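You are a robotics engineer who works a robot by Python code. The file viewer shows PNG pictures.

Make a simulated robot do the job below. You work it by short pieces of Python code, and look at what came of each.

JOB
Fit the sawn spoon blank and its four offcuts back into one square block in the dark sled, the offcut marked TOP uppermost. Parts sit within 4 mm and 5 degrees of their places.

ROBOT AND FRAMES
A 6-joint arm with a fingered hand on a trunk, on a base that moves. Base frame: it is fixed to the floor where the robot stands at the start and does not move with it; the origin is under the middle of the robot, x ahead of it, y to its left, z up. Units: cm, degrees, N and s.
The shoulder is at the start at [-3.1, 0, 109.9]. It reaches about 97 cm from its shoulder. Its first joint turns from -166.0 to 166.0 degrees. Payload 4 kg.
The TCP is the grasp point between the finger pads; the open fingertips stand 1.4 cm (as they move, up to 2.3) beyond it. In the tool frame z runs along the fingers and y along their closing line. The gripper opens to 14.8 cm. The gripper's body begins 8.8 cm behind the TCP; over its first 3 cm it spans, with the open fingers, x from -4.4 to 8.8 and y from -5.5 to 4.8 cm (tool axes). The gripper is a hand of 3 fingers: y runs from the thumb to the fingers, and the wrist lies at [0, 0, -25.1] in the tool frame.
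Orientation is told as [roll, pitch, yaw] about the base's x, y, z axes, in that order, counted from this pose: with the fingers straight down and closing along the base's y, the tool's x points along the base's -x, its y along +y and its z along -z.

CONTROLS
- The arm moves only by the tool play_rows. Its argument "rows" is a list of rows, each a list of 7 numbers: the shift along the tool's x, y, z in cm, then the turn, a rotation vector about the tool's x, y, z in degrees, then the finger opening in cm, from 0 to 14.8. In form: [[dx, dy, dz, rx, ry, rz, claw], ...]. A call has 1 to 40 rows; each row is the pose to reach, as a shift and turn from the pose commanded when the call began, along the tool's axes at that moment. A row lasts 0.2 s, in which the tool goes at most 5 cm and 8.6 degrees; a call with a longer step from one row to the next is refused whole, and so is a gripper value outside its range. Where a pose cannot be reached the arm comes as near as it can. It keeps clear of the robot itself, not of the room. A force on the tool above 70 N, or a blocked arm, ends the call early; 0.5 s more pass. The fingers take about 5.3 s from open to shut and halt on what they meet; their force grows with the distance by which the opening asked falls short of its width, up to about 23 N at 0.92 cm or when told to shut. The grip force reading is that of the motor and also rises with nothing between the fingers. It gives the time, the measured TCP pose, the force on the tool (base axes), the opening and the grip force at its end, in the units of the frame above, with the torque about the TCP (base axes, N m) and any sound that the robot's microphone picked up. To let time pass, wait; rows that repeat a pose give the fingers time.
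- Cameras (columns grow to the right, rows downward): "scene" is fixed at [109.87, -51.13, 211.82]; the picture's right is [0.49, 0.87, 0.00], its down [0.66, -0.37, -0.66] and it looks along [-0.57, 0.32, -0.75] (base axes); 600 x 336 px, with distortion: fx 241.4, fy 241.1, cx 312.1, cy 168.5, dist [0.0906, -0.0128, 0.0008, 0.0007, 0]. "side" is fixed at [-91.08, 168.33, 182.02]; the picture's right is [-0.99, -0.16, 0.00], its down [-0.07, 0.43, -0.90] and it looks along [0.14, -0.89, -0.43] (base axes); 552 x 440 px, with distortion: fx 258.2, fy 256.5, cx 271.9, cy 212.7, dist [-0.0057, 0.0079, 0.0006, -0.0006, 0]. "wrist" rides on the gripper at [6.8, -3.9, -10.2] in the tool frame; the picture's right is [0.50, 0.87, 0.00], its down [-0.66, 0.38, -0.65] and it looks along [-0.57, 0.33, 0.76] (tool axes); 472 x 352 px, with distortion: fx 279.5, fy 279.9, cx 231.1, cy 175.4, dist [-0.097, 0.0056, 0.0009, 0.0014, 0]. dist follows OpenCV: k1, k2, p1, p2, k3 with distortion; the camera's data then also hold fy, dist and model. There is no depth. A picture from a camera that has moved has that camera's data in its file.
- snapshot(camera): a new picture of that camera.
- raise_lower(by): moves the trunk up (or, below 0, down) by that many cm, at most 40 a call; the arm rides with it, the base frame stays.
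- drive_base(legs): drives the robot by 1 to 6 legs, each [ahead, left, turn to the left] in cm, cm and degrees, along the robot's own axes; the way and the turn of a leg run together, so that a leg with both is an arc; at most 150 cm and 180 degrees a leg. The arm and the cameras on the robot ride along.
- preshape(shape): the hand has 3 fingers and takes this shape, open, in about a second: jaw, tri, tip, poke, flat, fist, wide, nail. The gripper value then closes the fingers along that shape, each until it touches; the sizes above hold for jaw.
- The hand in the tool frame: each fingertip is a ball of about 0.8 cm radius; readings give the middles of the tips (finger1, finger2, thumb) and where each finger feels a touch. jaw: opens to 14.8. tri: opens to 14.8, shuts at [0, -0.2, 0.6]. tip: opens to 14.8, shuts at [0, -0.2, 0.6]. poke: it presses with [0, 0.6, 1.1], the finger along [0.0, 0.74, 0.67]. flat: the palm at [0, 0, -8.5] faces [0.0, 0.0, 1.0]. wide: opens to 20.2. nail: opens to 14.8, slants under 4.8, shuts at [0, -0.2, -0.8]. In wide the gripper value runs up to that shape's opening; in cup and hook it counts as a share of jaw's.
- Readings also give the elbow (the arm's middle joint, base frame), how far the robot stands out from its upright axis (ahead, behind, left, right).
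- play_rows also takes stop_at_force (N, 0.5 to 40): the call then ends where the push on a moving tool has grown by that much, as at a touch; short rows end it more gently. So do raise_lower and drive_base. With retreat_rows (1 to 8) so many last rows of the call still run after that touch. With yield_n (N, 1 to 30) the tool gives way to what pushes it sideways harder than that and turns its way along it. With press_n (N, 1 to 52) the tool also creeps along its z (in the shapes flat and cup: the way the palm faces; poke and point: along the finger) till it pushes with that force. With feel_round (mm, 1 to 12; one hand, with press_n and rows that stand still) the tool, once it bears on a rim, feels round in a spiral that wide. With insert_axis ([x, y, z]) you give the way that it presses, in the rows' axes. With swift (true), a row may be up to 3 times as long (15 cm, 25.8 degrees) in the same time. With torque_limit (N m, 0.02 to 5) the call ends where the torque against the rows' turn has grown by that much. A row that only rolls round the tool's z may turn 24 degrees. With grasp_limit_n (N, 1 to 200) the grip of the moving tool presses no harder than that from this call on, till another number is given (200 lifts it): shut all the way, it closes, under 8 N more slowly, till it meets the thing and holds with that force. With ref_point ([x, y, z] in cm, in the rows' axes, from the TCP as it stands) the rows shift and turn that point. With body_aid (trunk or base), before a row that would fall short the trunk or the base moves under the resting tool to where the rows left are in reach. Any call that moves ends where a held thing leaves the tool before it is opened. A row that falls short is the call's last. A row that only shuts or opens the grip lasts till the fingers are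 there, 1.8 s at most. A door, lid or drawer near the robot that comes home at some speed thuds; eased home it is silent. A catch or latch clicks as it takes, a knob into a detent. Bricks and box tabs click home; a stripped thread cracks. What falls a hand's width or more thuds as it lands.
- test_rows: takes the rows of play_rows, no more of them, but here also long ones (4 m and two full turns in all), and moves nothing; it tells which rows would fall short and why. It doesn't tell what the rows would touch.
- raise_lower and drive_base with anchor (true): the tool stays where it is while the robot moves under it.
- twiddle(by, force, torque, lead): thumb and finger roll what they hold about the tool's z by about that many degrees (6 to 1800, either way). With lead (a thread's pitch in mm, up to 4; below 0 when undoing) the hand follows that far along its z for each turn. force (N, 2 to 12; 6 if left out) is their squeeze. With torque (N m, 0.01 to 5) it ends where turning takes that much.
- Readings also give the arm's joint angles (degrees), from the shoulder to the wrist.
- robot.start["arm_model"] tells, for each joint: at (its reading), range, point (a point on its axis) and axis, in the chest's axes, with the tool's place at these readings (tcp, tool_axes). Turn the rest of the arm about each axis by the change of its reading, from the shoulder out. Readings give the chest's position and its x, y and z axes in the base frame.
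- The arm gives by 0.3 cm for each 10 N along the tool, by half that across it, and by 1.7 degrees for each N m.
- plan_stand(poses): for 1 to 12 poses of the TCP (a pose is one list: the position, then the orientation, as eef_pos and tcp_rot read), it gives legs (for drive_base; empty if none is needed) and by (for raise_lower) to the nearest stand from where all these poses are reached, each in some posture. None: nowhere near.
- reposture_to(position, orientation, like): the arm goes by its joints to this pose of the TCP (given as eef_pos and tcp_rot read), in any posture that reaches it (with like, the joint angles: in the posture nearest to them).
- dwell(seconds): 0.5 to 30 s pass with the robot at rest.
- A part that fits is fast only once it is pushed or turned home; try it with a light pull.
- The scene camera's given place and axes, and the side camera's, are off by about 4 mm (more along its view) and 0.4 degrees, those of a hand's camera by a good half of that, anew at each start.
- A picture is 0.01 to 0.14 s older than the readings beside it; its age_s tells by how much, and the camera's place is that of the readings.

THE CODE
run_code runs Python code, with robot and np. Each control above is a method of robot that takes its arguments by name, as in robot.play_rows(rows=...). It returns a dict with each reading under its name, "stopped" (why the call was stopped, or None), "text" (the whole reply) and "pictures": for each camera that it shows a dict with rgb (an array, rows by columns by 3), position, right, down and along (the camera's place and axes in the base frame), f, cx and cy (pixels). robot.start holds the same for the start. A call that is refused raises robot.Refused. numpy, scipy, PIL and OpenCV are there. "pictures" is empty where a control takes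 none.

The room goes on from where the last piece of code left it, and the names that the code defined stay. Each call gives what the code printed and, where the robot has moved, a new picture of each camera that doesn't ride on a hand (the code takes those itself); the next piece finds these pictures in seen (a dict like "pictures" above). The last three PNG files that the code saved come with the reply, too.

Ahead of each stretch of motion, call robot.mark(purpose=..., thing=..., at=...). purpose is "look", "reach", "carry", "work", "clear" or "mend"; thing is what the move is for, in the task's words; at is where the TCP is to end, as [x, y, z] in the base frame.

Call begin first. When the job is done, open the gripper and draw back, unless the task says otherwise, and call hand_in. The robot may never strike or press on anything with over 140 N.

Request:
begin()

```text
The code runs in /workdir/runs/start0.
t: 0.0
eef_pos: [28.31, -30.0, 112.92]
tcp_rot: [0.0, 0.0, 0.1]
contact_force: [-0.2, 0.2, 0.4]
ft_torque: [0.01, -0.03, 0.03]
grip_width: 14.76
gripper_force: 0.0
shape: jaw
fingertips: [[7.13, 4.05, 0.51], [-7.16, 4.04, 0.6], [0.03, -8.24, 0.67]]
joint angles: [48.2, 3.0, 0.0, 101.0, 7.0, 70.2, -140.3]
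elbow: [6.37, -4.53, 145.98]
trunk travel left (down, up): [-25.1, 6.6]
robot x, y, heading: [-0.01, -0.03, -0.0]
stands out: [36.7, 29.2, 33.3, 39.1]
chest position: [-6.08, -0.02, 110.43]
chest axes: [[0.9882, 0.0, -0.1534], [0.0, 1.0, 0.0], [0.1534, 0.0, 0.9882]]
at 0 s; pictures: scene, side
```

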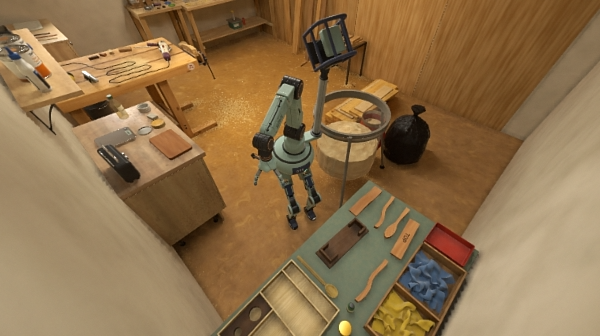

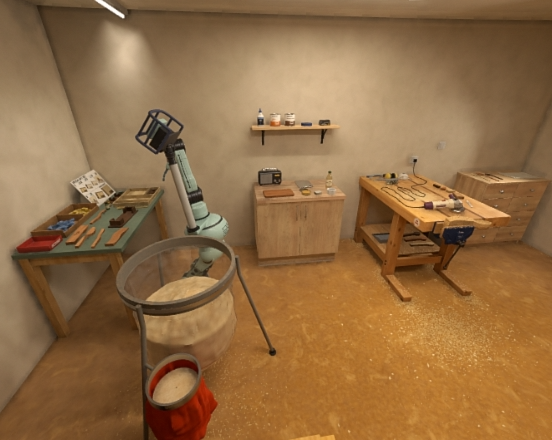

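```python
from PIL import Image
import cv2
print({k:v for k,v in robot.start.items() if k not in('pictures','text')})
P=robot.start['pictures']
for k in P: print(k,{a:b for a,b in P[k].items() if a!='rgb'})
def crop(pic,box,s,name):
    im=Image.fromarray(np.asarray(pic['rgb']).astype(np.uint8)).crop(box)
    im=im.resize((im.width*s,im.height*s),Image.BICUBIC); im.save(name)
crop(P['scene'],(280,165,490,336),5,'a.png')
crop(P['side'],(0,160,190,290),6,'b.png')
w=robot.snapshot(camera='wrist')
print(w['text'])
wp=w['pictures']['wrist']
print({a:b for a,b in wp.items() if a!='rgb'})
crop(wp,(0,0,472,352),2,'c.png')
```

```text
{'stopped': None, 't': 0.0, 'eef_pos': [28.31, -30.0, 112.92], 'tcp_rot': [0.0, 0.0, 0.1], 'contact_force': [-0.2, 0.2, 0.4], 'ft_torque': [0.01, -0.03, 0.03], 'grip_width': 14.76, 'gripper_force': 0.0, 'shape': 'jaw', 'fingertips': [[7.13, 4.05, 0.51], [-7.16, 4.04, 0.6], [0.03, -8.24, 0.67]], 'joint angles': [48.2, 3.0, 0.0, 101.0, 7.0, 70.2, -140.3], 'elbow': [6.37, -4.53, 145.98], 'trunk travel left (down, up)': [-25.1, 6.6], 'robot x, y, heading': [-0.01, -0.03, -0.0], 'stands out': [36.7, 29.2, 33.3, 39.1], 'chest position': [-6.08, -0.02, 110.43], 'chest axes': [[0.9882, 0.0, -0.1534], [0.0, 1.0, 0.0], [0.1534, 0.0, 0.9882]], 'arm_model': {'at': [48.22, 3.0, 0.0, 100.98, 6.97, 70.24, -140.25], 'range': [[-164.0, 164.0], [-84.0, 118.0], [0.0, 0.0], [2.0, 147.0], [-164.0, 164.0], [-115.0, 115.0], [-172.0, 172.0]], 'point': [[3.0, 0.0, -16.75], [3.0, 0.0, 0.0], [3.39, -0.44, 11.22], [6.83, -4.29, 37.19], [14.59, -12.98, 38.21], [29.79, -29.99, 32.53], [30.86, -29.99, 25.62]], 'axis': [[0.0, 0.0, -1.0], [0.7457, 0.6662, 0.0], [0.0, 0.0, 0.0], [0.7457, 0.6662, 0.0], [0.6465, -0.7237, -0.2415], [0.7598, 0.6394, 0.1178], [0.1535, -0.0003, -0.9882]],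 'slides': [False, False, False, False, False, False, False], 'tcp': [33.64, -29.99, 7.76], 'tool_axes': [[-0.9882, -0.0001, -0.1535], [0.0, 1.0, -0.0003], [0.1535, -0.0003, -0.9882]]}}
scene {'position': array([109.87, -51.13, 211.82]), 'right': array([0.4922, 0.8705, 0.    ]), 'down': array([ 0.6566, -0.3713, -0.6566]), 'along': array([-0.5715,  0.3232, -0.7543]), 'f': 241.4, 'cx': 312.1, 'cy': 168.5, 'fy': 241.1, 'dist': array([ 0.0906, -0.0128,  0.0008,  0.0007,  0.    ]), 'model': 'radial', 'age_s': 0.04}
wrist {'position': array([ 21.49, -33.88, 123.11]), 'right': array([-0.5007,  0.8657, -0.    ]), 'down': array([0.6546, 0.3787, 0.6544]), 'along': array([ 0.5665,  0.3275, -0.7562]), 'f': 279.5, 'cx': 231.1, 'cy': 175.4, 'fy': 279.9, 'dist': array([-0.097 ,  0.0056,  0.0009,  0.0014,  0.    ]), 'model': 'radial', 'age_s': 0.048}
side {'position': array([-91.08, 168.33, 182.02]), 'right': array([-0.9872, -0.1595,  0.    ]), 'down': array([-0.0692,  0.4283, -0.901 ]), 'along': array([ 0.1437, -0.8894, -0.4339]), 'f': 258.2, 'cx': 271.9, 'cy': 212.7, 'fy': 256.5, 'dist': array([-0.0057,  0.0079,  0.0006, -0.0006,  0.    ]), 'model': 'radial', 'age_s': 0.04}
taken
{'position': array([ 21.49, -33.88, 123.11]), 'right': array([-0.5007,  0.8657, -0.    ]), 'down': array([0.6546, 0.3787, 0.6544]), 'along': array([ 0.5665,  0.3275, -0.7562]), 'f': 279.5, 'cx': 231.1, 'cy': 175.4, 'fy': 279.9, 'dist': array([-0.097 ,  0.0056,  0.0009,  0.0014,  0.    ]), 'model': 'radial', 'age_s': 0.048}
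at 0 s; pictures: a.png, b.png, c.png
```

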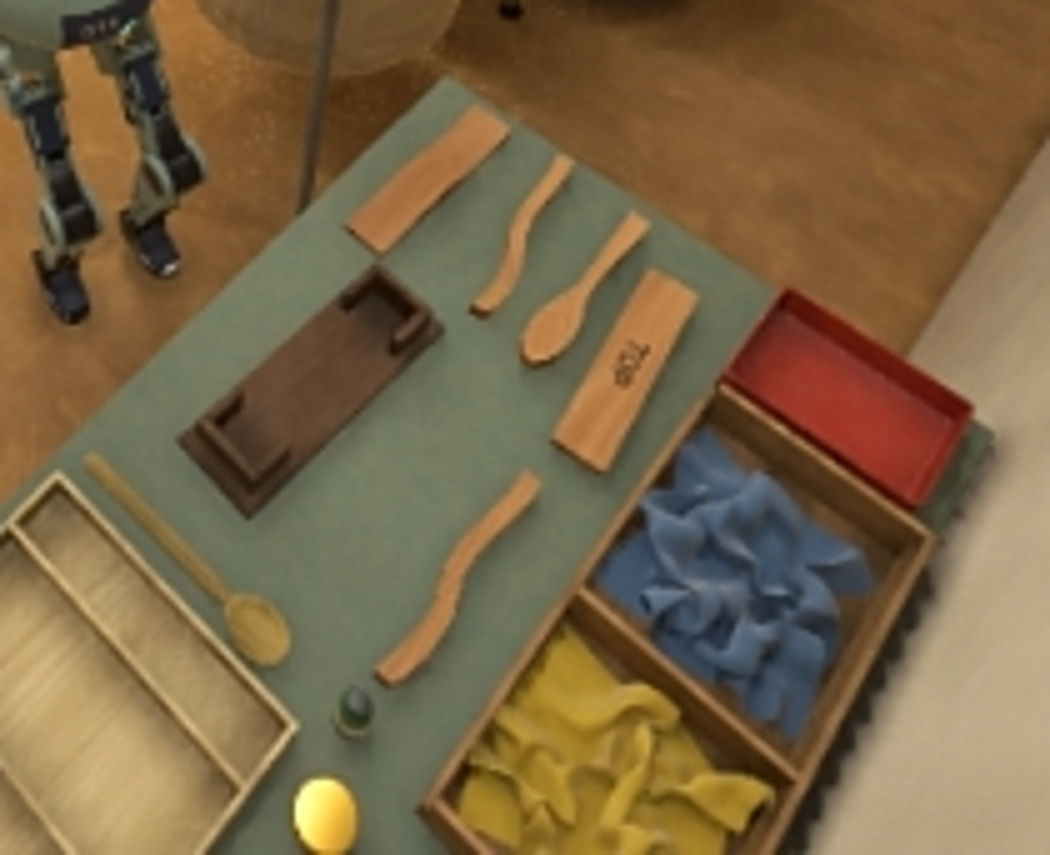

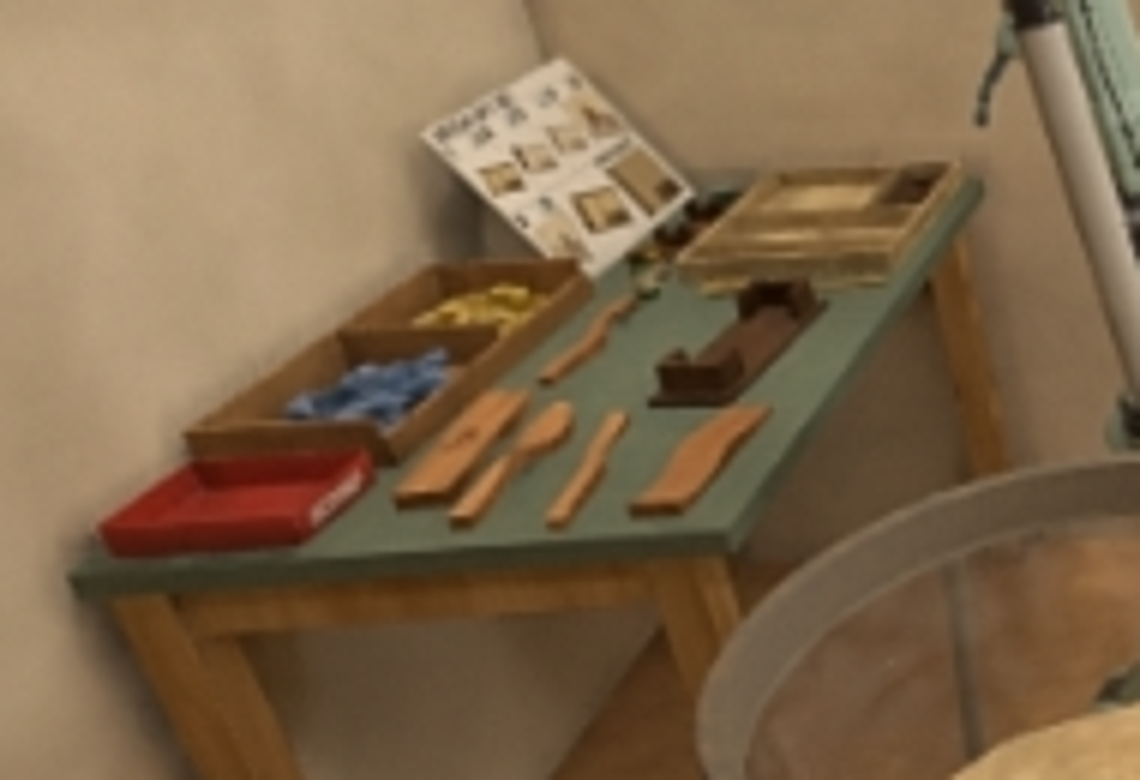

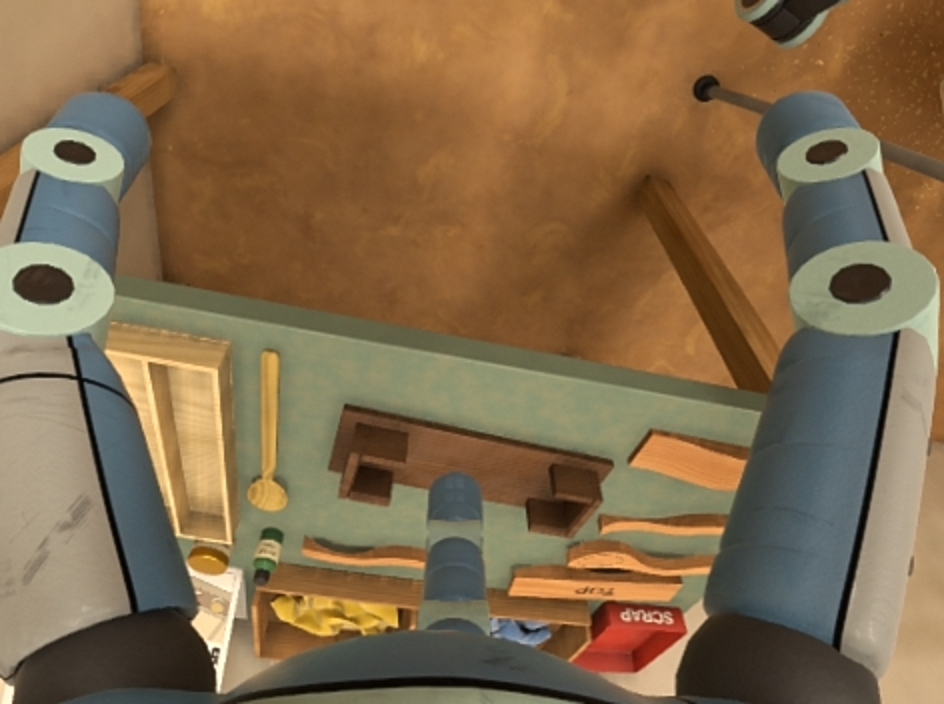

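```python
from scipy.spatial.transform import Rotation as Rot
from scipy.optimize import least_squares
def KD(p):
    return np.array([[p['f'],0,p['cx']],[0,p.get('fy',p['f']),p['cy']],[0,0,1.]]), np.array(p.get('dist',np.zeros(5)),float)
def Rc(p):
    M=np.array([p['right'],p['down'],p['along']],float)
    u,s,vt=np.linalg.svd(M); return u@vt
def proj(p,X):
    X=np.asarray(X,float); sh=X.shape[:-1]
    Xc=(X.reshape(-1,3)-np.array(p['position']))@Rc(p).T
    K,D=KD(p)
    x=Xc[:,0]/Xc[:,2]; y=Xc[:,1]/Xc[:,2]; r2=x*x+y*y
    k=1+D[0]*r2+D[1]*r2**2+D[4]*r2**3
    xd=x*k+2*D[2]*x*y+D[3]*(r2+2*x*x); yd=y*k+D[2]*(r2+2*y*y)+2*D[3]*x*y
    return np.stack([K[0,0]*xd+K[0,2],K[1,1]*yd+K[1,2]],-1).reshape(sh+(2,))
def ray(p,uv):
    K,D=KD(p)
    n=cv2.undistortPointsIter(np.array(uv,float).reshape(-1,1,2),K,D,None,None,(3,50,1e-9)).reshape(-1,2)
    d=np.c_[n,np.ones(len(n))]@Rc(p)
    d/=np.linalg.norm(d,axis=1)[:,None]
    return d[0] if np.ndim(uv)==1 else d
def onz(p,uv,z):
    d=ray(p,uv); o=np.array(p['position'])
    return o+d*((z-o[2])/d[...,2])[...,None]
def tri(obs):
    A=np.zeros((3,3));b=np.zeros(3)
    for p,uv in obs:
        d=ray(p,uv); M=np.eye(3)-np.outer(d,d); A+=M; b+=M@np.array(p['position'])
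    X=np.linalg.solve(A,b)
    return X,[np.round(proj(p,X)-np.array(uv),1).tolist() for p,uv in obs]
S0,D0,W0=P['scene'],P['side'],wp
sa=lambda x,y:(280+(x+.5)/5-.5,165+(y+.5)/5-.5)
sb=lambda x,y:((x+.5)/6-.5,160+(y+.5)/6-.5)
sc=lambda x,y:((x+.5)/2-.5,(y+.5)/2-.5)
print('table corner',tri([(S0,sa(449,77)),(D0,sb(730,535))]))
print('table corner2',tri([(S0,sa(995,428)),(D0,sb(70,574))]))
print('sled c near -y',tri([(S0,sa(179,438)),(D0,sb(829,302)),(W0,sc(344,408))]))
print('sled c near +y',tri([(S0,sa(377,262)),(D0,sb(724,402)),(W0,sc(613,465))]))
print('sled c far -y',tri([(S0,sa(248,514)),(W0,sc(329,470))]))
print('bottom',tri([(S0,sa(348,225)),(D0,sb(772,406)),(W0,sc(652,432))]))
def ortho(p,z,x0,x1,y0,y1,s,name=None,grid=5):
    xs=np.arange(x1,x0,-1/s); ys=np.arange(y1,y0,-1/s)
    X,Y=np.meshgrid(xs,ys,indexing='ij')
    uv=proj(p,np.stack([X,Y,np.full_like(X,z)],-1)).astype(np.float32)
    im=cv2.remap(np.asarray(p['rgb']).astype(np.uint8),uv[...,0],uv[...,1],cv2.INTER_CUBIC)
    im=np.ascontiguousarray(im)
    if grid:
        for x in np.arange(np.ceil(x0/grid)*grid,x1,grid):
            r=int(round((x1-x)*s)); cv2.putText(im,'%g'%x,(2,r),0,0.4,(255,255,255),1)
            for y in np.arange(np.ceil(y0/grid)*grid,y1,grid):
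                c=int(round((y1-y)*s)); cv2.drawMarker(im,(c,r),(255,255,255),0,5,1)
        for y in np.arange(np.ceil(y0/grid)*grid,y1,grid):
            c=int(round((y1-y)*s)); cv2.putText(im,'%g'%y,(c-8,12),0,0.4,(255,255,255),1)
    if name: Image.fromarray(im).save(name)
    return im
```

```text
table corner (array([38.4358123 , 34.43692805, 79.97789182]), [[-0.5, -0.1], [-0.5, 0.1]])
table corner2 (array([104.93890352,  53.81481546,  80.77630821]), [[-0.8, -0.0], [-0.7, -0.0]])
sled c near -y (array([ 64.81468729, -23.48236874,  82.0635027 ]), [[0.2, -0.3], [-0.5, -0.3], [-0.4, -2.7]])
sled c near +y (array([58.25343705,  7.96854742, 82.17181444]), [[0.3, 0.1], [-0.0, -0.3], [0.2, -1.3]])
sled c far -y (array([ 75.41767836, -21.2173662 ,  82.90978816]), [[0.5, -0.4], [-1.2, -0.7]])
bottom (array([51.76789932,  7.95687154, 81.91200963]), [[-0.2, -0.4], [-0.6, -0.1], [-0.8, -1.5]])
at 0 s; pictures: none, as the robot has not moved
```

```python
ortho(S0,82,35,105,-40,50,12,'a.png')
ortho(W0,82,35,105,-40,50,12,'b.png')
im=Image.fromarray(W0['rgb']).crop((140,185,390,315)).rotate(180); im.resize((1250,650),Image.BICUBIC).save('c.png')
```

```text
at 0 s; pictures: a.png, b.png, c.png
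```

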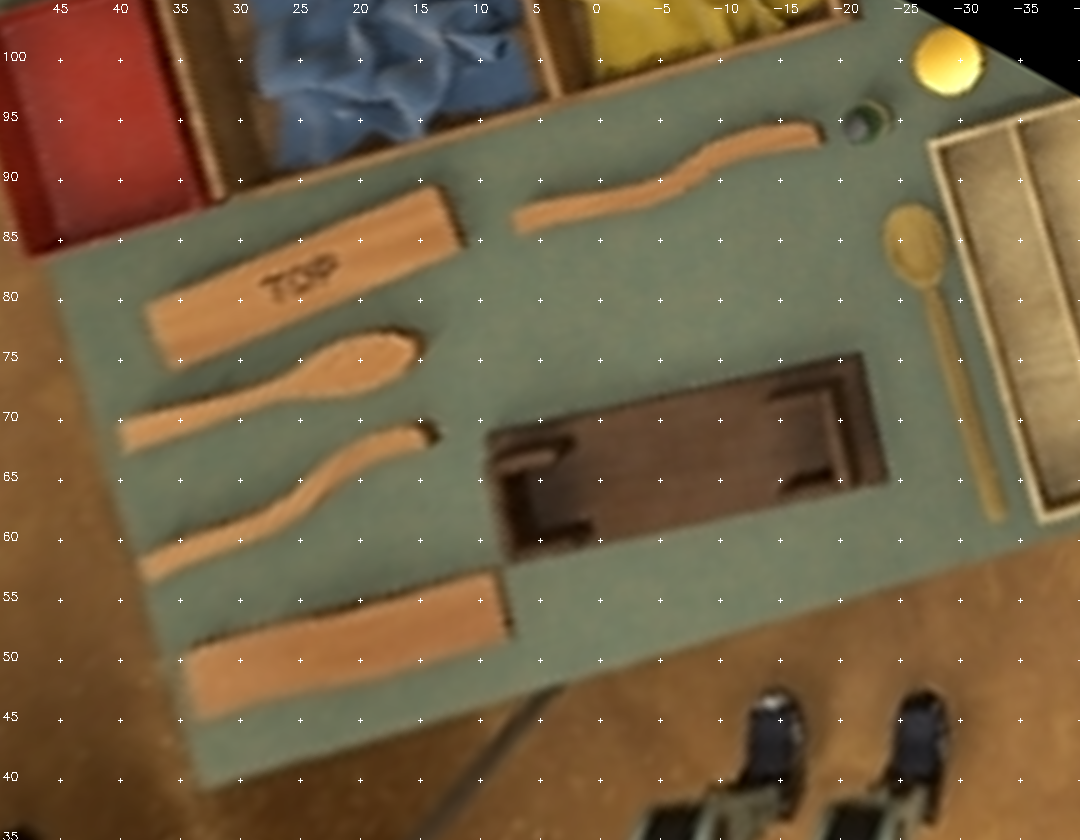

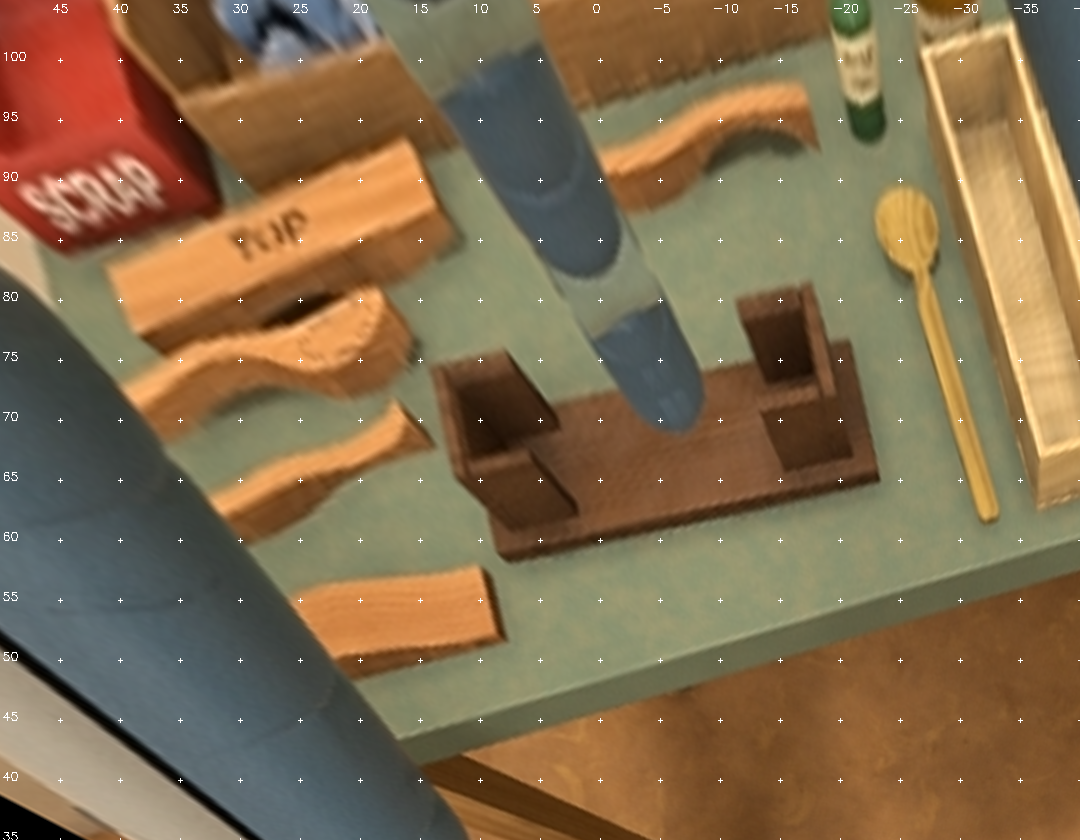

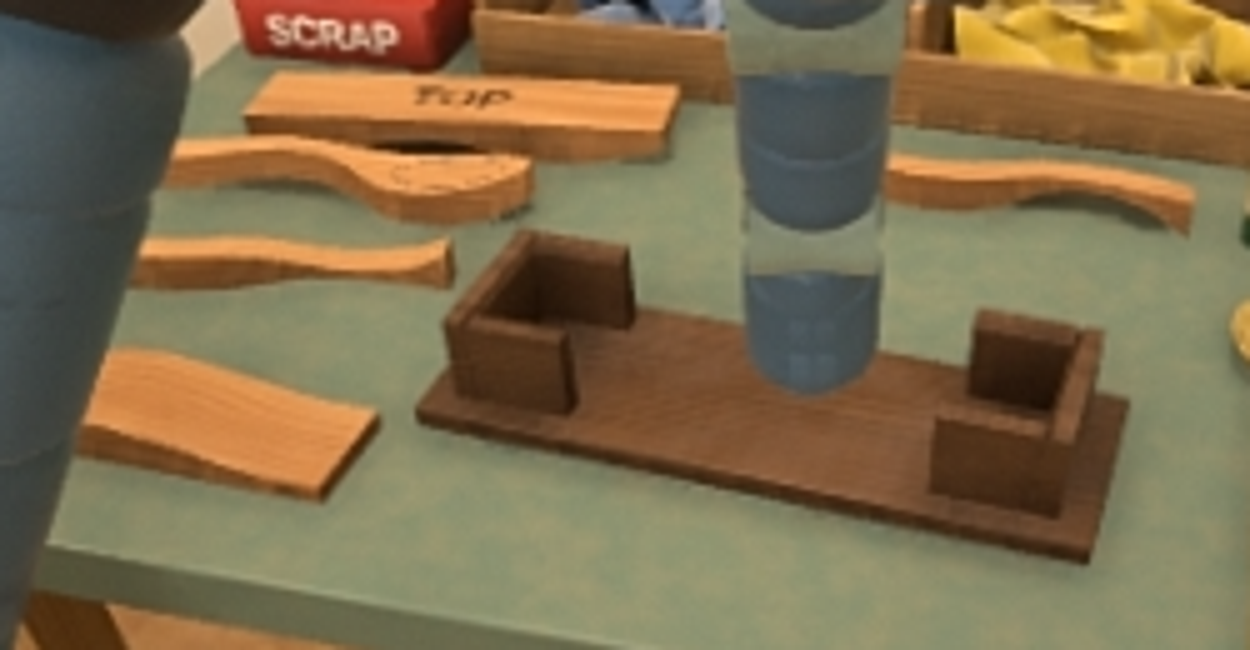

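```python
crop(S0,(230,0,400,240),4,'a.png')
crop(D0,(110,95,260,300),5,'b.png')
print(robot.plan_stand(poses=[[51,21,82,0,0,100],[63,28,82,0,0,115],[72,26,83,0,0,105],[82,24,83,0,0,110],[90,-3,82,0,0,110],[66,-5,87,0,60,12]])['text'])
```

```text
legs: [[37.5, -7.5, 0.0]]
by: 0.0
at 0 s; pictures: scene, side, a.png, b.png
```

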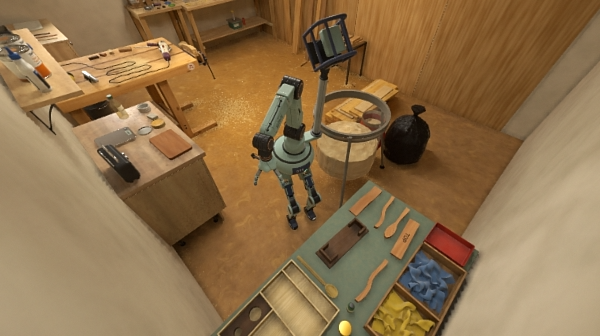

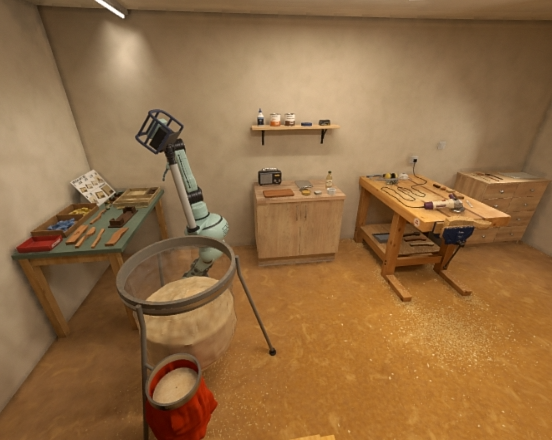

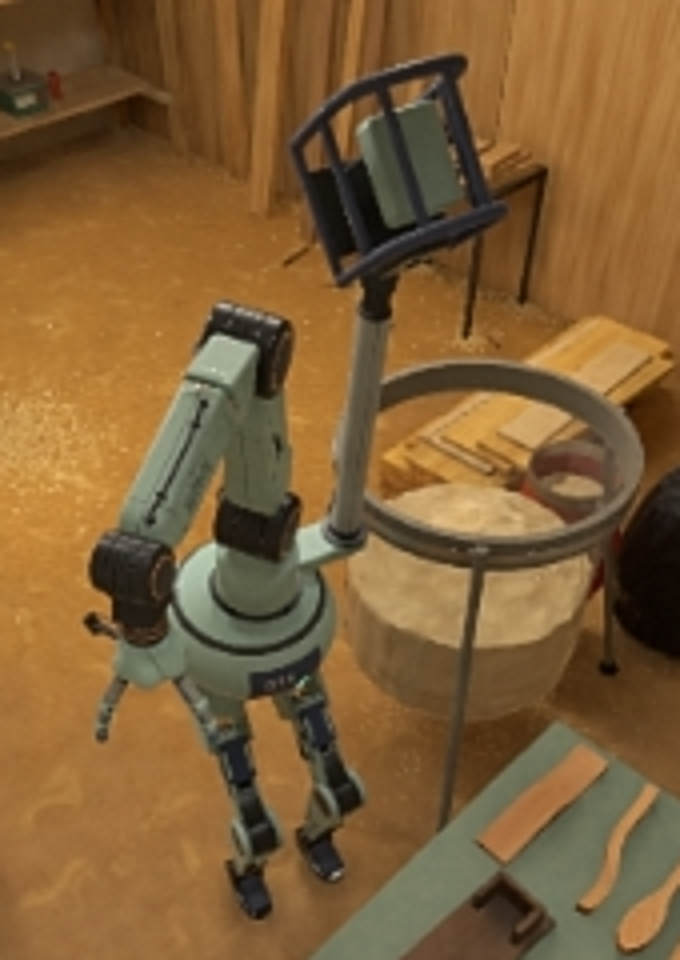

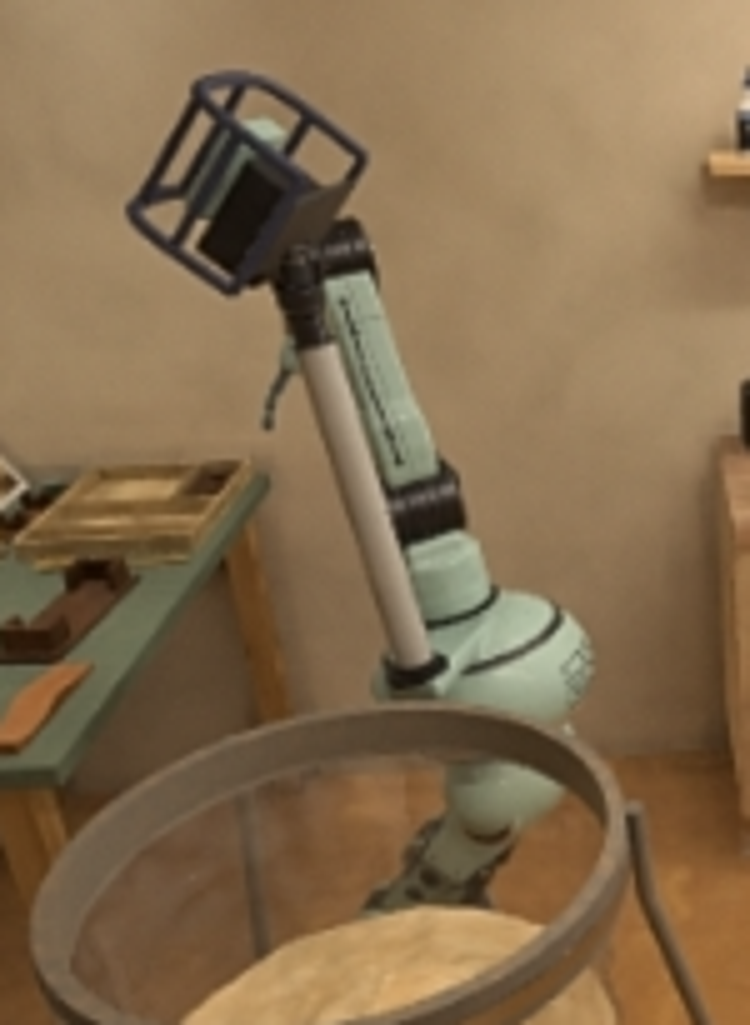

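```python
def ony(p,uv,y):
    d=ray(p,uv); o=np.array(p['position']); return o+d*(y-o[1])/d[1]
print('label',ony(S0,(301,169),0),'knee',ony(S0,(230+255/4,840/4),-8),ony(S0,(230+345/4,800/4),8),'toe',onz(S0,(230+260/4,915/4),2),onz(S0,(230+335/4,880/4),2))
print('cage',tri([(S0,(230+400/4,170/4)),(D0,(110+245/5,95+180/5))]))
AM=robot.start['arm_model']
idx=[0,1,3,4,5,6]
q0=np.array(AM['at'])[idx]; pts=np.array(AM['point'])[idx]; axs=np.array(AM['axis'])[idx]; rng=np.array(AM['range'])[idx]
axs/=np.linalg.norm(axs,axis=1)[:,None]
R0=np.diag([-1.,1,-1])
def Rt(rpy): return Rot.from_euler('xyz',rpy,degrees=True).as_matrix()@R0
def rpy_of(R): return Rot.from_matrix(R@R0).as_euler('xyz',degrees=True)
def Rz(a): return Rot.from_euler('z',a,degrees=True).as_matrix()
def Rax(ax,a): ax=np.array(ax,float); return Rot.from_rotvec(ax/np.linalg.norm(ax)*np.radians(a)).as_matrix()
def fk(q,cp,cR):
    p=np.array(AM['tcp'],float); R=np.array(AM['tool_axes']).T
    for i in range(5,-1,-1):
        M=Rax(axs[i],q[i]-q0[i]); p=pts[i]+M@(p-pts[i]); R=M@R
    return cp+cR@p, cR@R
cp0=np.array(robot.start['chest position']); cR0=np.array(robot.start['chest axes']).T
print(fk(q0,cp0,cR0))
def ik(p,R,cp,cR,qi):
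    def f(q):
        a,b=fk(q,cp,cR); return np.r_[a-p,Rot.from_matrix(b@R.T).as_rotvec()*30]
    r=least_squares(f,qi); return np.round(r.x,0),round(float(np.linalg.norm(r.fun)),2)
def chest(x,y,h): return np.array([x,y,0])+Rz(h)@cp0, Rz(h)@cR0
def tilt(yaw,ax_yaw,t):
    # hand yaw, then body leans t deg toward the direction ax_yaw
    return Rax([-np.sin(np.radians(ax_yaw)),np.cos(np.radians(ax_yaw)),0],t)@Rt([0,0,yaw])
for st in [(30,-2,14),(32,-6,14)]:
    cp,cR=chest(*st); print(st)
    for yaw0 in (90,-90):
        for nm,p,R in [('bot',[51,21,82],Rt([0,0,yaw0+14])),('A',[63,28,82],tilt(yaw0+25,25,-12)),('top',[82,24,83],Rt([0,0,yaw0+22])),('B',[90,-3,82],tilt(yaw0+15,15,-12)),('sled',[66.8,-6.8,85],Rt([0,0,yaw0+12])),('t60',[64,-5,87],tilt(yaw0+12,12,60)),('t60',[68,-5,87],tilt(yaw0+12,12,60)),('t70',[68,-5,87],tilt(yaw0+12,12,70)),('t60hi',[68,-5,93],tilt(yaw0+12,12,60))]:
            print(yaw0,nm,ik(np.array(p),R,cp,cR,[0,40,70,0,60,-yaw0]))
```

```text
label [ 2.53785729  0.         74.99971753] knee [-0.71536856 -8.         18.61660307] [12.41491471  8.         40.38368325] toe [  8.50138423 -12.31811642   2.        ] [9.2723085  7.58275111 2.        ]
cage (array([  1.01347709,  20.86580522, 159.47797038]), [[0.1, 0.1], [0.1, -0.1]])
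(array([ 28.353432, -30.01    , 112.938056]), array([[-1.00008614e+00, -4.60200000e-05,  9.88200000e-05],
       [-1.00000000e-04,  1.00000000e+00, -3.00000000e-04],
       [-9.88200000e-05, -2.96460000e-04, -1.00008614e+00]]))
(30, -2, 14)
90 bot (array([ -31.,   24.,  136.,  -20.,   13., -130.]), 0.0)
90 A (array([ -28.,   30.,  120.,  143.,  -13., -308.]), 0.0)
90 top (array([ -12.,   46.,   77.,   -2.,   48., -174.]), 0.0)
90 B (array([  16.,   44.,   85.,   11.,   31., -205.]), 0.0)
90 sled (array([  20.,   23.,  125.,    7.,   24., -205.]), 0.0)
90 t60 (array([  12.,   52.,   82.,   -7.,   96., -187.]), 0.0)
90 t60 (array([  12.,   57.,   71.,   -8.,  103., -188.]), 0.0)
90 t70 (array([  11.,   64.,   62.,   -9.,  114., -189.]), 0.0)
90 t60hi (array([  12.,   51.,   73.,   -8.,  107., -189.]), 0.0)
-90 bot (array([-31.,  24., 136., -20.,  13.,  50.]), 0.0)
-90 A (array([ -28.,   30.,  120.,  143.,  -13., -128.]), 0.0)
-90 top (array([-12.,  46.,  77.,  -2.,  48.,   6.]), 0.0)
-90 B (array([ 16.,  44.,  85.,  11.,  31., -25.]), 0.0)
-90 sled (array([ 20.,  23., 125.,   7.,  24., -25.]), 0.0)
-90 t60 (array([12., 52., 82., -7., 96., -7.]), 0.0)
-90 t60 (array([ 12.,  57.,  71.,  -8., 103.,  -8.]), 0.0)
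-90 t70 (array([ 11.,  64.,  62.,  -9., 114.,  -8.]), 0.0)
-90 t60hi (array([ 12.,  51.,  73.,  -8., 107.,  -9.]), 0.0)
(32, -6, 14)
90 bot (array([ -37.,   25.,  133.,  159.,  -15., -303.]), 0.0)
90 A (array([ -34.,   32.,  117.,  142.,  -15., -302.]), 0.0)
90 top (array([ -16.,   47.,   76.,   -3.,   48., -170.]), 0.0)
90 B (array([  12.,   42.,   90.,    9.,   28., -200.]), 0.0)
90 sled (array([  14.,   21.,  129.,    6.,   22., -197.]), 0.0)
90 t60 (array([   7.,   50.,   87.,   -4.,   94., -184.]), 0.0)
90 t60 (array([   8.,   55.,   76.,   -5.,  100., -185.]), 0.0)
90 t70 (array([   8.,   62.,   68.,   -5.,  111., -185.]), 0.0)
90 t60hi (array([   8.,   48.,   78.,   -5.,  105., -185.]), 0.0)
-90 bot (array([ -38.,   25.,  133.,  159.,  -15., -123.]), 0.0)
-90 A (array([ -34.,   32.,  117.,  142.,  -15., -122.]), 0.0)
-90 top (array([-16.,  47.,  76.,  -3.,  48.,  10.]), 0.0)
-90 B (array([ 12.,  42.,  90.,   9.,  28., -20.]), 0.0)
-90 sled (array([ 14.,  21., 129.,   6.,  22., -17.]), 0.0)
-90 t60 (array([ 7., 50., 87., -4., 94., -4.]), 0.0)
-90 t60 (array([  8.,  55.,  76.,  -5., 100.,  -5.]), 0.0)
-90 t70 (array([  8.,  62.,  68.,  -5., 111.,  -5.]), 0.0)
-90 t60hi (array([  8.,  48.,  78.,  -5., 105.,  -5.]), 0.0)
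at 0 s; pictures: none, as the robot has not moved
```

```python
for st in [(26,-5,0),(28,-7,0),(30,-8,0)]:
    cp,cR=chest(*st); print(st, 'to edge',46.5-(0.96*st[0]+0.281*st[1]))
    yaw0=-90
    for nm,p,R in [('bot',[51,21,82],Rt([0,0,yaw0+14])),('A0',[63,28,82],tilt(yaw0+25,25,0)),('A',[63,28,82],tilt(yaw0+25,25,-12)),('top',[82,24,83],Rt([0,0,yaw0+22])),('tophi',[82,24,95],Rt([0,0,yaw0+22])),('B',[90,-3,82],tilt(yaw0+15,15,-12)),('sled',[66.8,-6.8,85],Rt([0,0,yaw0+12])),('t60',[64,-5,87],tilt(yaw0+12,12,60)),('t60',[68,-5,87],tilt(yaw0+12,12,60)),('t70',[68,-5,87],tilt(yaw0+12,12,70)),('t60hi',[68,-5,93],tilt(yaw0+12,12,60))]:
        print('  ',nm,ik(np.array(p),R,cp,cR,[-10,40,90,0,60,0]))
```

```text
(26, -5, 0) to edge 22.945
   bot (array([-43.,  28., 128., -19.,  19.,  46.]), 0.0)
   A0 (array([-39.,  39., 100., -10.,  35.,  22.]), 0.0)
   A (array([-41.,  35., 111., -30.,  18.,  43.]), 0.0)
   top (array([-26.,  54.,  61.,  -5.,  57.,   7.]), 0.0)
   tophi (array([-27.,  45.,  58.,  -4.,  68.,   6.]), 0.0)
   B (array([ -1.,  49.,  74.,   5.,  37., -18.]), 0.0)
   sled (array([  2.,  26., 117.,   1.,  28., -15.]), 0.0)
   t60 (array([ -4.,  57.,  70.,  -7., 104.,  -5.]), 0.0)
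   t60 (array([ -4.,  64.,  55.,  -8., 112.,  -7.]), 0.0)
   t70 (array([ -4.,  73.,  43.,  -9., 125.,  -8.]), 0.0)
   t60hi (array([ -4.,  57.,  58.,  -8., 116.,  -7.]), 0.0)
(28, -7, 0) to edge 21.587
   bot (array([-47.,  28., 128., -20.,  19.,  52.]), 0.0)
   A0 (array([-43.,  39., 101., -11.,  34.,  26.]), 0.0)
   A (array([-44.,  35., 111., -33.,  19.,  49.]), 0.0)
   top (array([-29.,  53.,  64.,  -5.,  55.,   9.]), 0.0)
   tophi (array([-29.,  44.,  62.,  -5.,  67.,   9.]), 0.0)
   B (array([ -3.,  46.,  80.,   4.,  34., -16.]), 0.0)
   sled (array([ -0.,  24., 121.,  -0.,  26., -12.]), 0.0)
   t60 (array([ -6.,  55.,  76.,  -6., 101.,  -3.]), 0.0)
   t60 (array([ -6.,  60.,  63.,  -6., 108.,  -4.]), 0.0)
   t70 (array([ -6.,  68.,  52.,  -7., 120.,  -5.]), 0.0)
   t60hi (array([ -6.,  54.,  65.,  -6., 112.,  -5.]), 0.0)
(30, -8, 0) to edge 19.948000000000004
   bot (array([-50.,  28., 129., -22.,  18.,  57.]), 0.0)
   A0 (array([-45.,  38., 102., -11.,  34.,  29.]), 0.0)
   A (array([-47.,  35., 113., -36.,  18.,  55.]), 0.0)
   top (array([-30.,  51.,  69.,  -6.,  53.,  11.]), 0.0)
   tophi (array([-31.,  42.,  66.,  -5.,  65.,  11.]), 0.0)
   B (array([ -4.,  44.,  85.,   4.,  31., -14.]), 0.0)
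   sled (array([ -2.,  22., 125.,  -1.,  24., -10.]), 0.0)
   t60 (array([-7., 53., 81., -5., 98., -2.]), 0.0)
   t60 (array([ -7.,  58.,  69.,  -5., 105.,  -3.]), 0.0)
   t70 (array([ -7.,  65.,  60.,  -6., 116.,  -3.]), 0.0)
   t60hi (array([ -7.,  51.,  71.,  -5., 109.,  -3.]), 0.0)
at 0 s; pictures: none, as the robot has not moved
```

```python
robot.mark(purpose='reach',thing='bottom offcut',at=[59.3,-38,112.9])
r=robot.drive_base(legs=[[31,-8,0]])
print(r['text'])
cur=r
def snap(cam='wrist'): return robot.snapshot(camera=cam)['pictures'][cam]
def show(p,name,s=2,rot=True):
    im=Image.fromarray(np.asarray(p['rgb']).astype(np.uint8))
    im=im.resize((im.width*s,im.height*s),Image.BICUBIC)
    if rot: im=im.rotate(180)
    im.save(name)
W1=snap(); show(W1,'a.png',3)
```

```text
t: 2.2
eef_pos: [59.07, -38.12, 112.94]
tcp_rot: [0.0, -0.1, 0.0]
contact_force: [-0.5, -1.3, -0.2]
ft_torque: [0.01, -0.03, 0.03]
grip_width: 14.76
gripper_force: 0.0
shape: jaw
fingertips: [[7.13, 4.05, 0.51], [-7.16, 4.04, 0.6], [0.03, -8.24, 0.67]]
joint angles: [48.2, 3.0, 0.0, 101.0, 7.0, 70.3, -140.2]
elbow: [37.44, -12.39, 146.19]
trunk travel left (down, up): [-25.1, 6.6]
robot x, y, heading: [30.71, -8.07, -0.3]
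stands out: [36.6, 29.3, 33.3, 39.1]
chest position: [24.8, -8.04, 110.39]
chest axes: [[0.9883, -0.0015, -0.1525], [0.0015, 1.0, -0.0002], [0.1525, 0.0, 0.9883]]
at 2 s; pictures: scene, side, a.png
```

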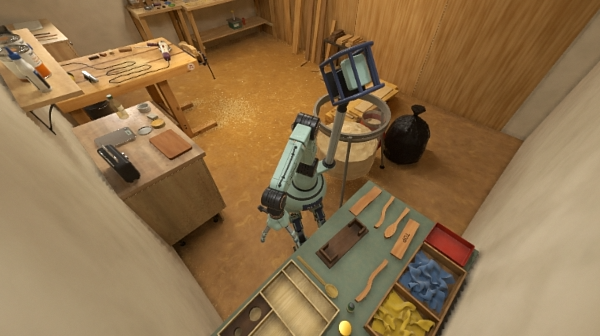

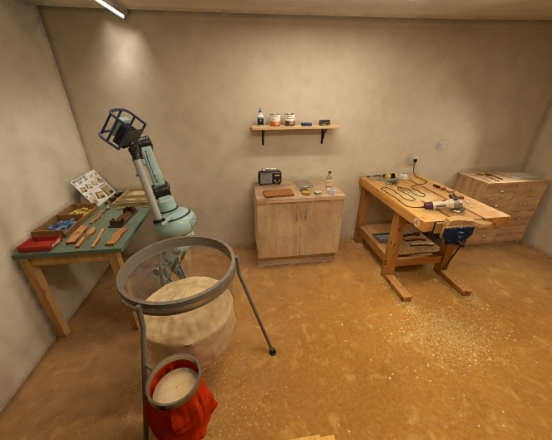

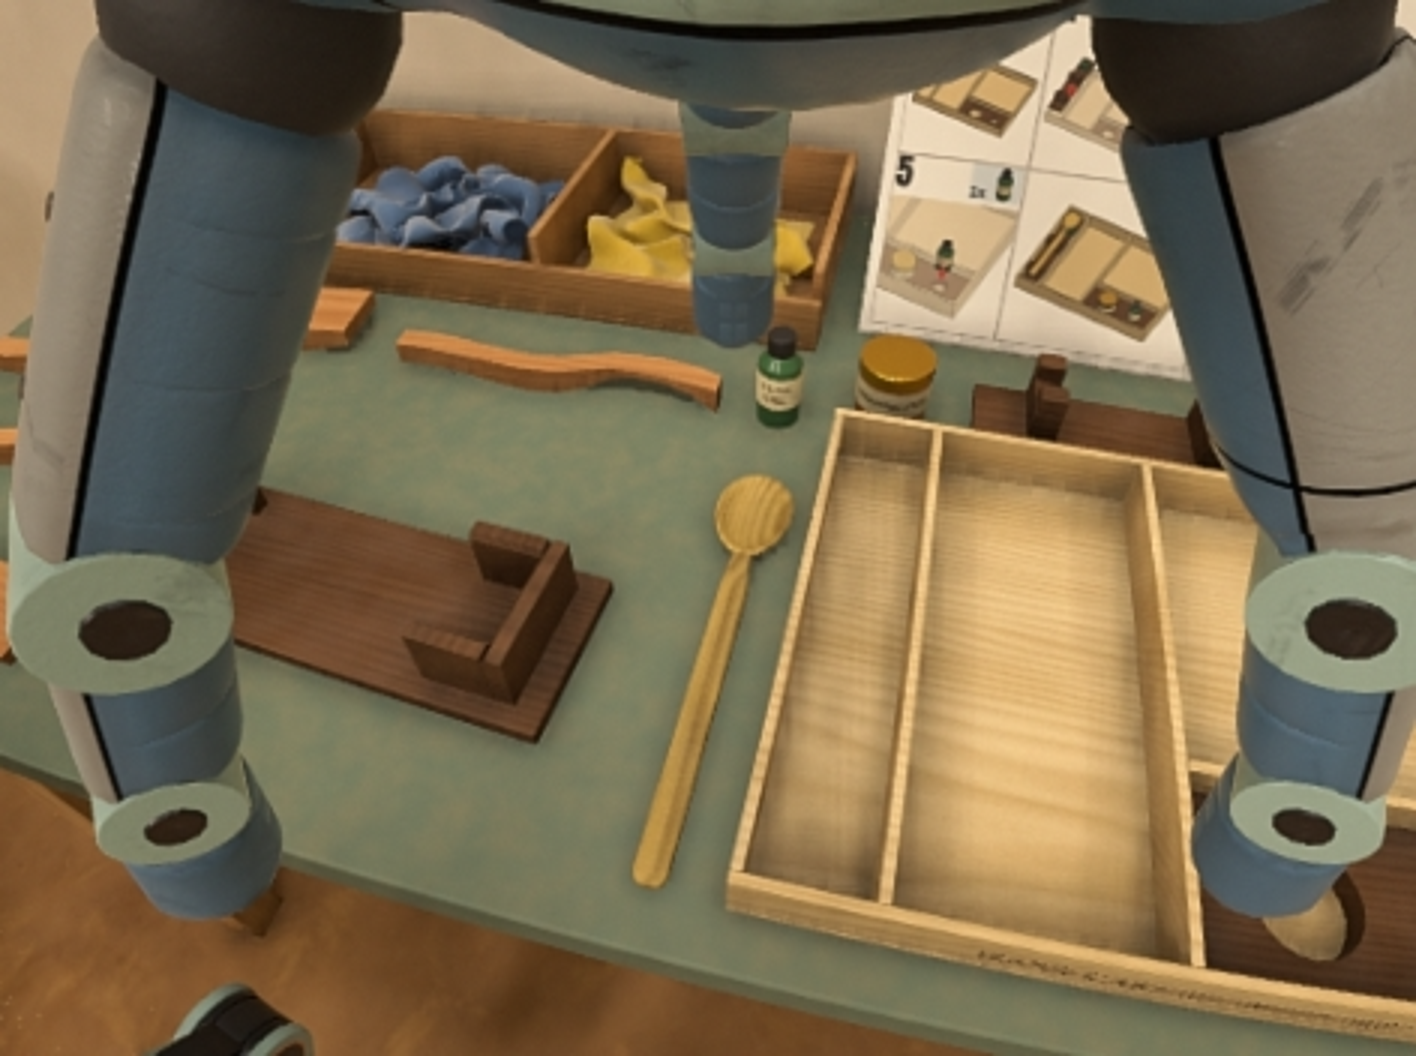

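```python
from scipy.spatial.transform import Slerp
class St: pass
C=St(); C.p=np.array(cur['eef_pos']); C.R=Rt(cur['tcp_rot']); C.g=14.8; C.last=cur
def brief(r):
    print({k:r.get(k) for k in ('t','stopped','eef_pos','tcp_rot','contact_force','ft_torque','grip_width','gripper_force','fingertips','joint angles')})
    ex={k:v for k,v in r.items() if k not in ('t','stopped','eef_pos','tcp_rot','contact_force','ft_torque','grip_width','gripper_force','fingertips','joint angles','text','pictures','shape','elbow','stands out','chest axes','chest position','robot x, y, heading')}
    print(ex)
def to_rows(poses):
    return [[*map(float,C.R.T@(p-C.p)),*map(float,np.degrees(Rot.from_matrix(C.R.T@R).as_rotvec())),float(g)] for p,R,g in poses]
def path(wps,v=3.5,w=7.5,vg=0.56,smooth=0):
    # wps: list of (p,R,g); returns evenly timed poses, corners rounded
    ps=[(C.p,C.R,C.g)]+[(np.array(p,float),R,g) for p,R,g in wps]
    T=[0]
    for a,b in zip(ps[:-1],ps[1:]):
        T.append(T[-1]+max(np.linalg.norm(b[0]-a[0])/v,np.degrees(Rot.from_matrix(a[1].T@b[1]).magnitude())/w,abs(b[2]-a[2])/vg,1e-3))
    n=int(np.ceil(T[-1])); ts=np.linspace(0,T[-1],n+1)
    sl=Slerp(T,Rot.from_matrix([a[1] for a in ps]))
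    Pp=np.stack([np.interp(ts,T,[a[0][k] for a in ps]) for k in range(3)],1)
    for _ in range(smooth): Pp[1:-1]=0.25*Pp[:-2]+0.5*Pp[1:-1]+0.25*Pp[2:]
    G=np.interp(ts,T,[a[2] for a in ps]); RR=sl(np.clip(ts,0,T[-1])).as_matrix()
    return [(Pp[i],RR[i],G[i]) for i in range(1,n+1)]
def play(poses,quiet=False,**kw):
    r=robot.play_rows(rows=to_rows(poses),**kw)
    C.last=r
    if r['stopped'] or 'press_n' in kw or 'yield_n' in kw:
        C.p=np.array(r['eef_pos']); C.R=Rt(r['tcp_rot']); C.g=poses[-1][2]
    else: C.p,C.R,C.g=poses[-1]
    if not quiet: brief(r)
    print('cmd-meas',np.round(C.p-np.array(r['eef_pos']),2),np.round(np.degrees(Rot.from_matrix(C.R@Rt(r['tcp_rot']).T).as_rotvec()),2))
    return r
def go(wps,v=3.5,w=7.5,vg=0.56,smooth=0,**kw): return play(path(wps,v,w,vg,smooth),**kw)
robot.mark(purpose='reach',thing='bottom offcut',at=[51.3,21,82])
go([([55,-12,106],Rt([0,0,-16]),14.8)])
W2=snap(); show(W2,'a.png',3)
```

```text
{'t': 4.3, 'stopped': None, 'eef_pos': [55.26, -11.91, 105.97], 'tcp_rot': [-0.3, 0.2, -16.0], 'contact_force': [0.5, -0.5, -0.9], 'ft_torque': [0.0, -0.01, 0.0], 'grip_width': 14.76, 'gripper_force': 0.0, 'fingertips': [[7.13, 4.05, 0.51], [-7.16, 4.04, 0.6], [0.03, -8.24, 0.67]], 'joint angles': [9.0, -19.0, 0.0, 134.8, 1.4, 55.7, -83.8]}
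{"joints allow a turn about the tool's z of": [250.0, -80.0], 'trunk travel left (down, up)': [-25.1, 6.6]}
cmd-meas [-0.26 -0.09  0.03] [ 0.23 -0.27 -0.  ]
at 4 s; pictures: scene, side, a.png
```

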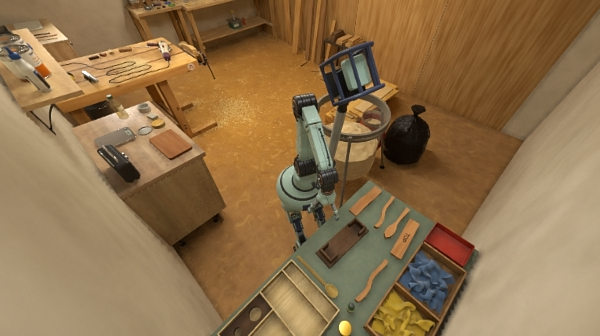

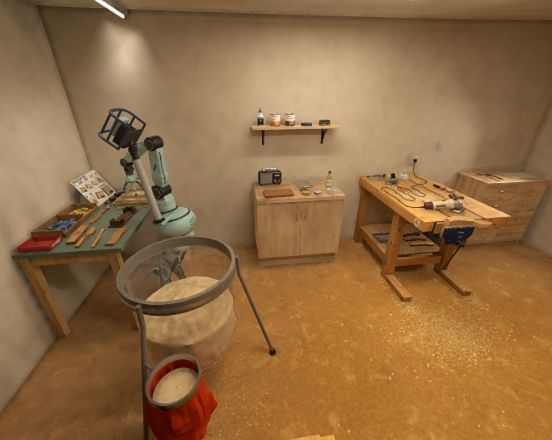

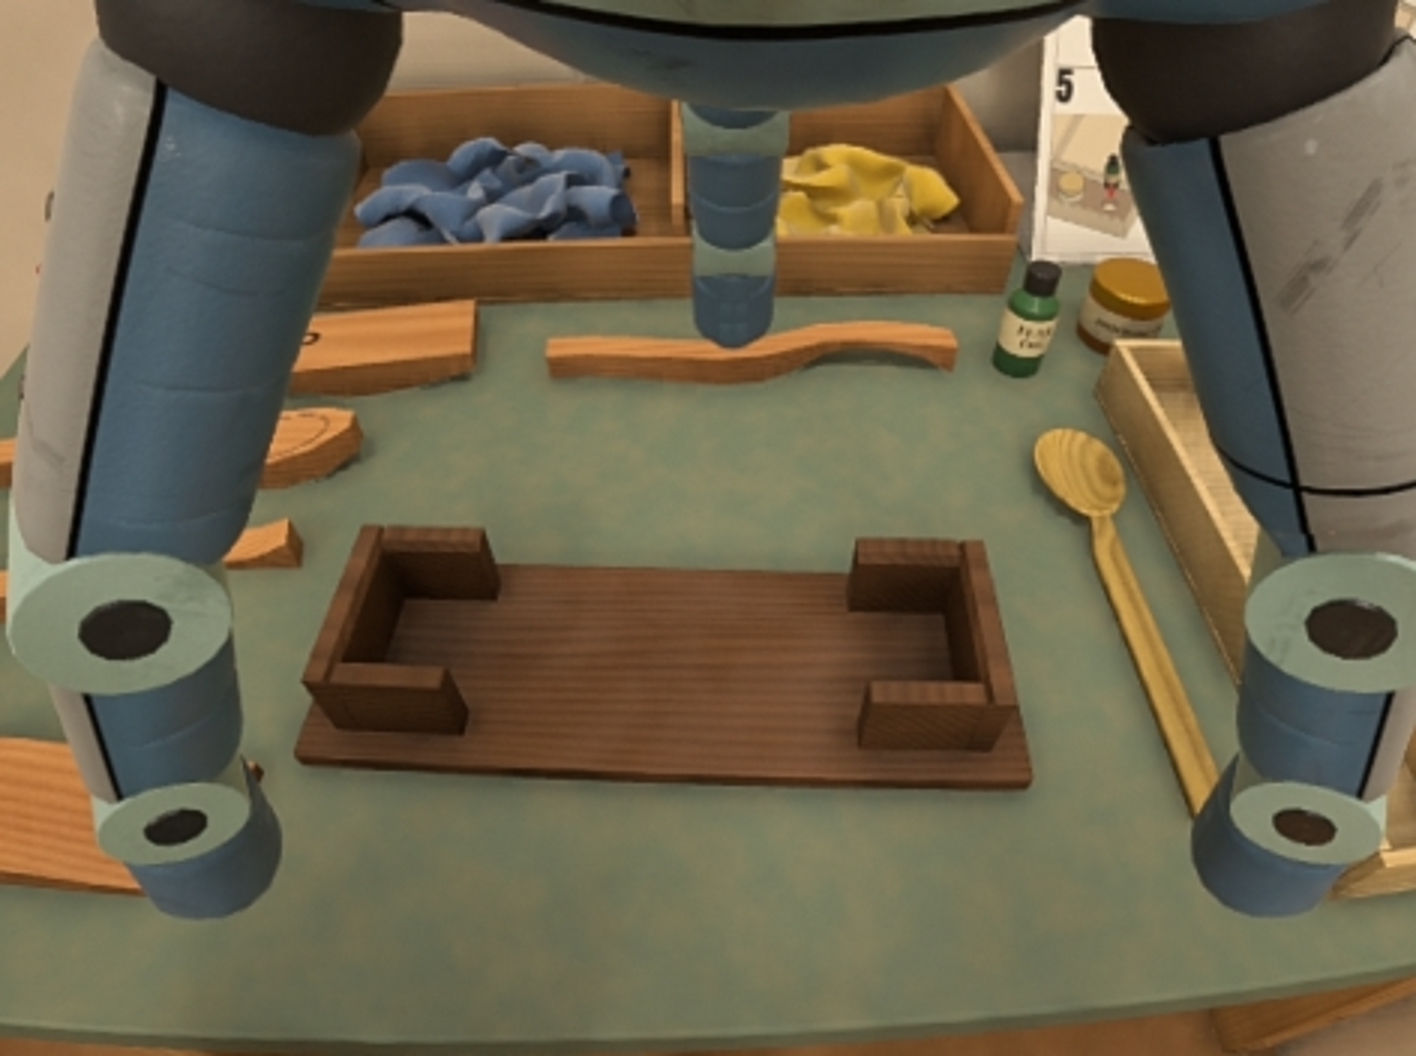

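```python
go([([51.5,19,99],Rt([0,0,-20]),14.8)])
W3=snap(); show(W3,'a.png',3)
```

```text
{'t': 6.9, 'stopped': None, 'eef_pos': [51.72, 18.97, 99.01], 'tcp_rot': [-0.2, 0.0, -20.1], 'contact_force': [0.1, 0.0, 0.1], 'ft_torque': [0.02, 0.01, -0.01], 'grip_width': 14.76, 'gripper_force': 0.0, 'fingertips': [[7.13, 4.05, 0.51], [-7.16, 4.04, 0.6], [0.03, -8.24, 0.67]], 'joint angles': [-51.9, 3.2, 0.0, 127.2, -9.9, 44.8, -11.4]}
{"joints allow a turn about the tool's z of": [180.0, -160.0], 'trunk travel left (down, up)': [-25.1, 6.6]}
cmd-meas [-0.22  0.03 -0.01] [ 0.19 -0.07  0.1 ]
at 7 s; pictures: scene, side, a.png
```

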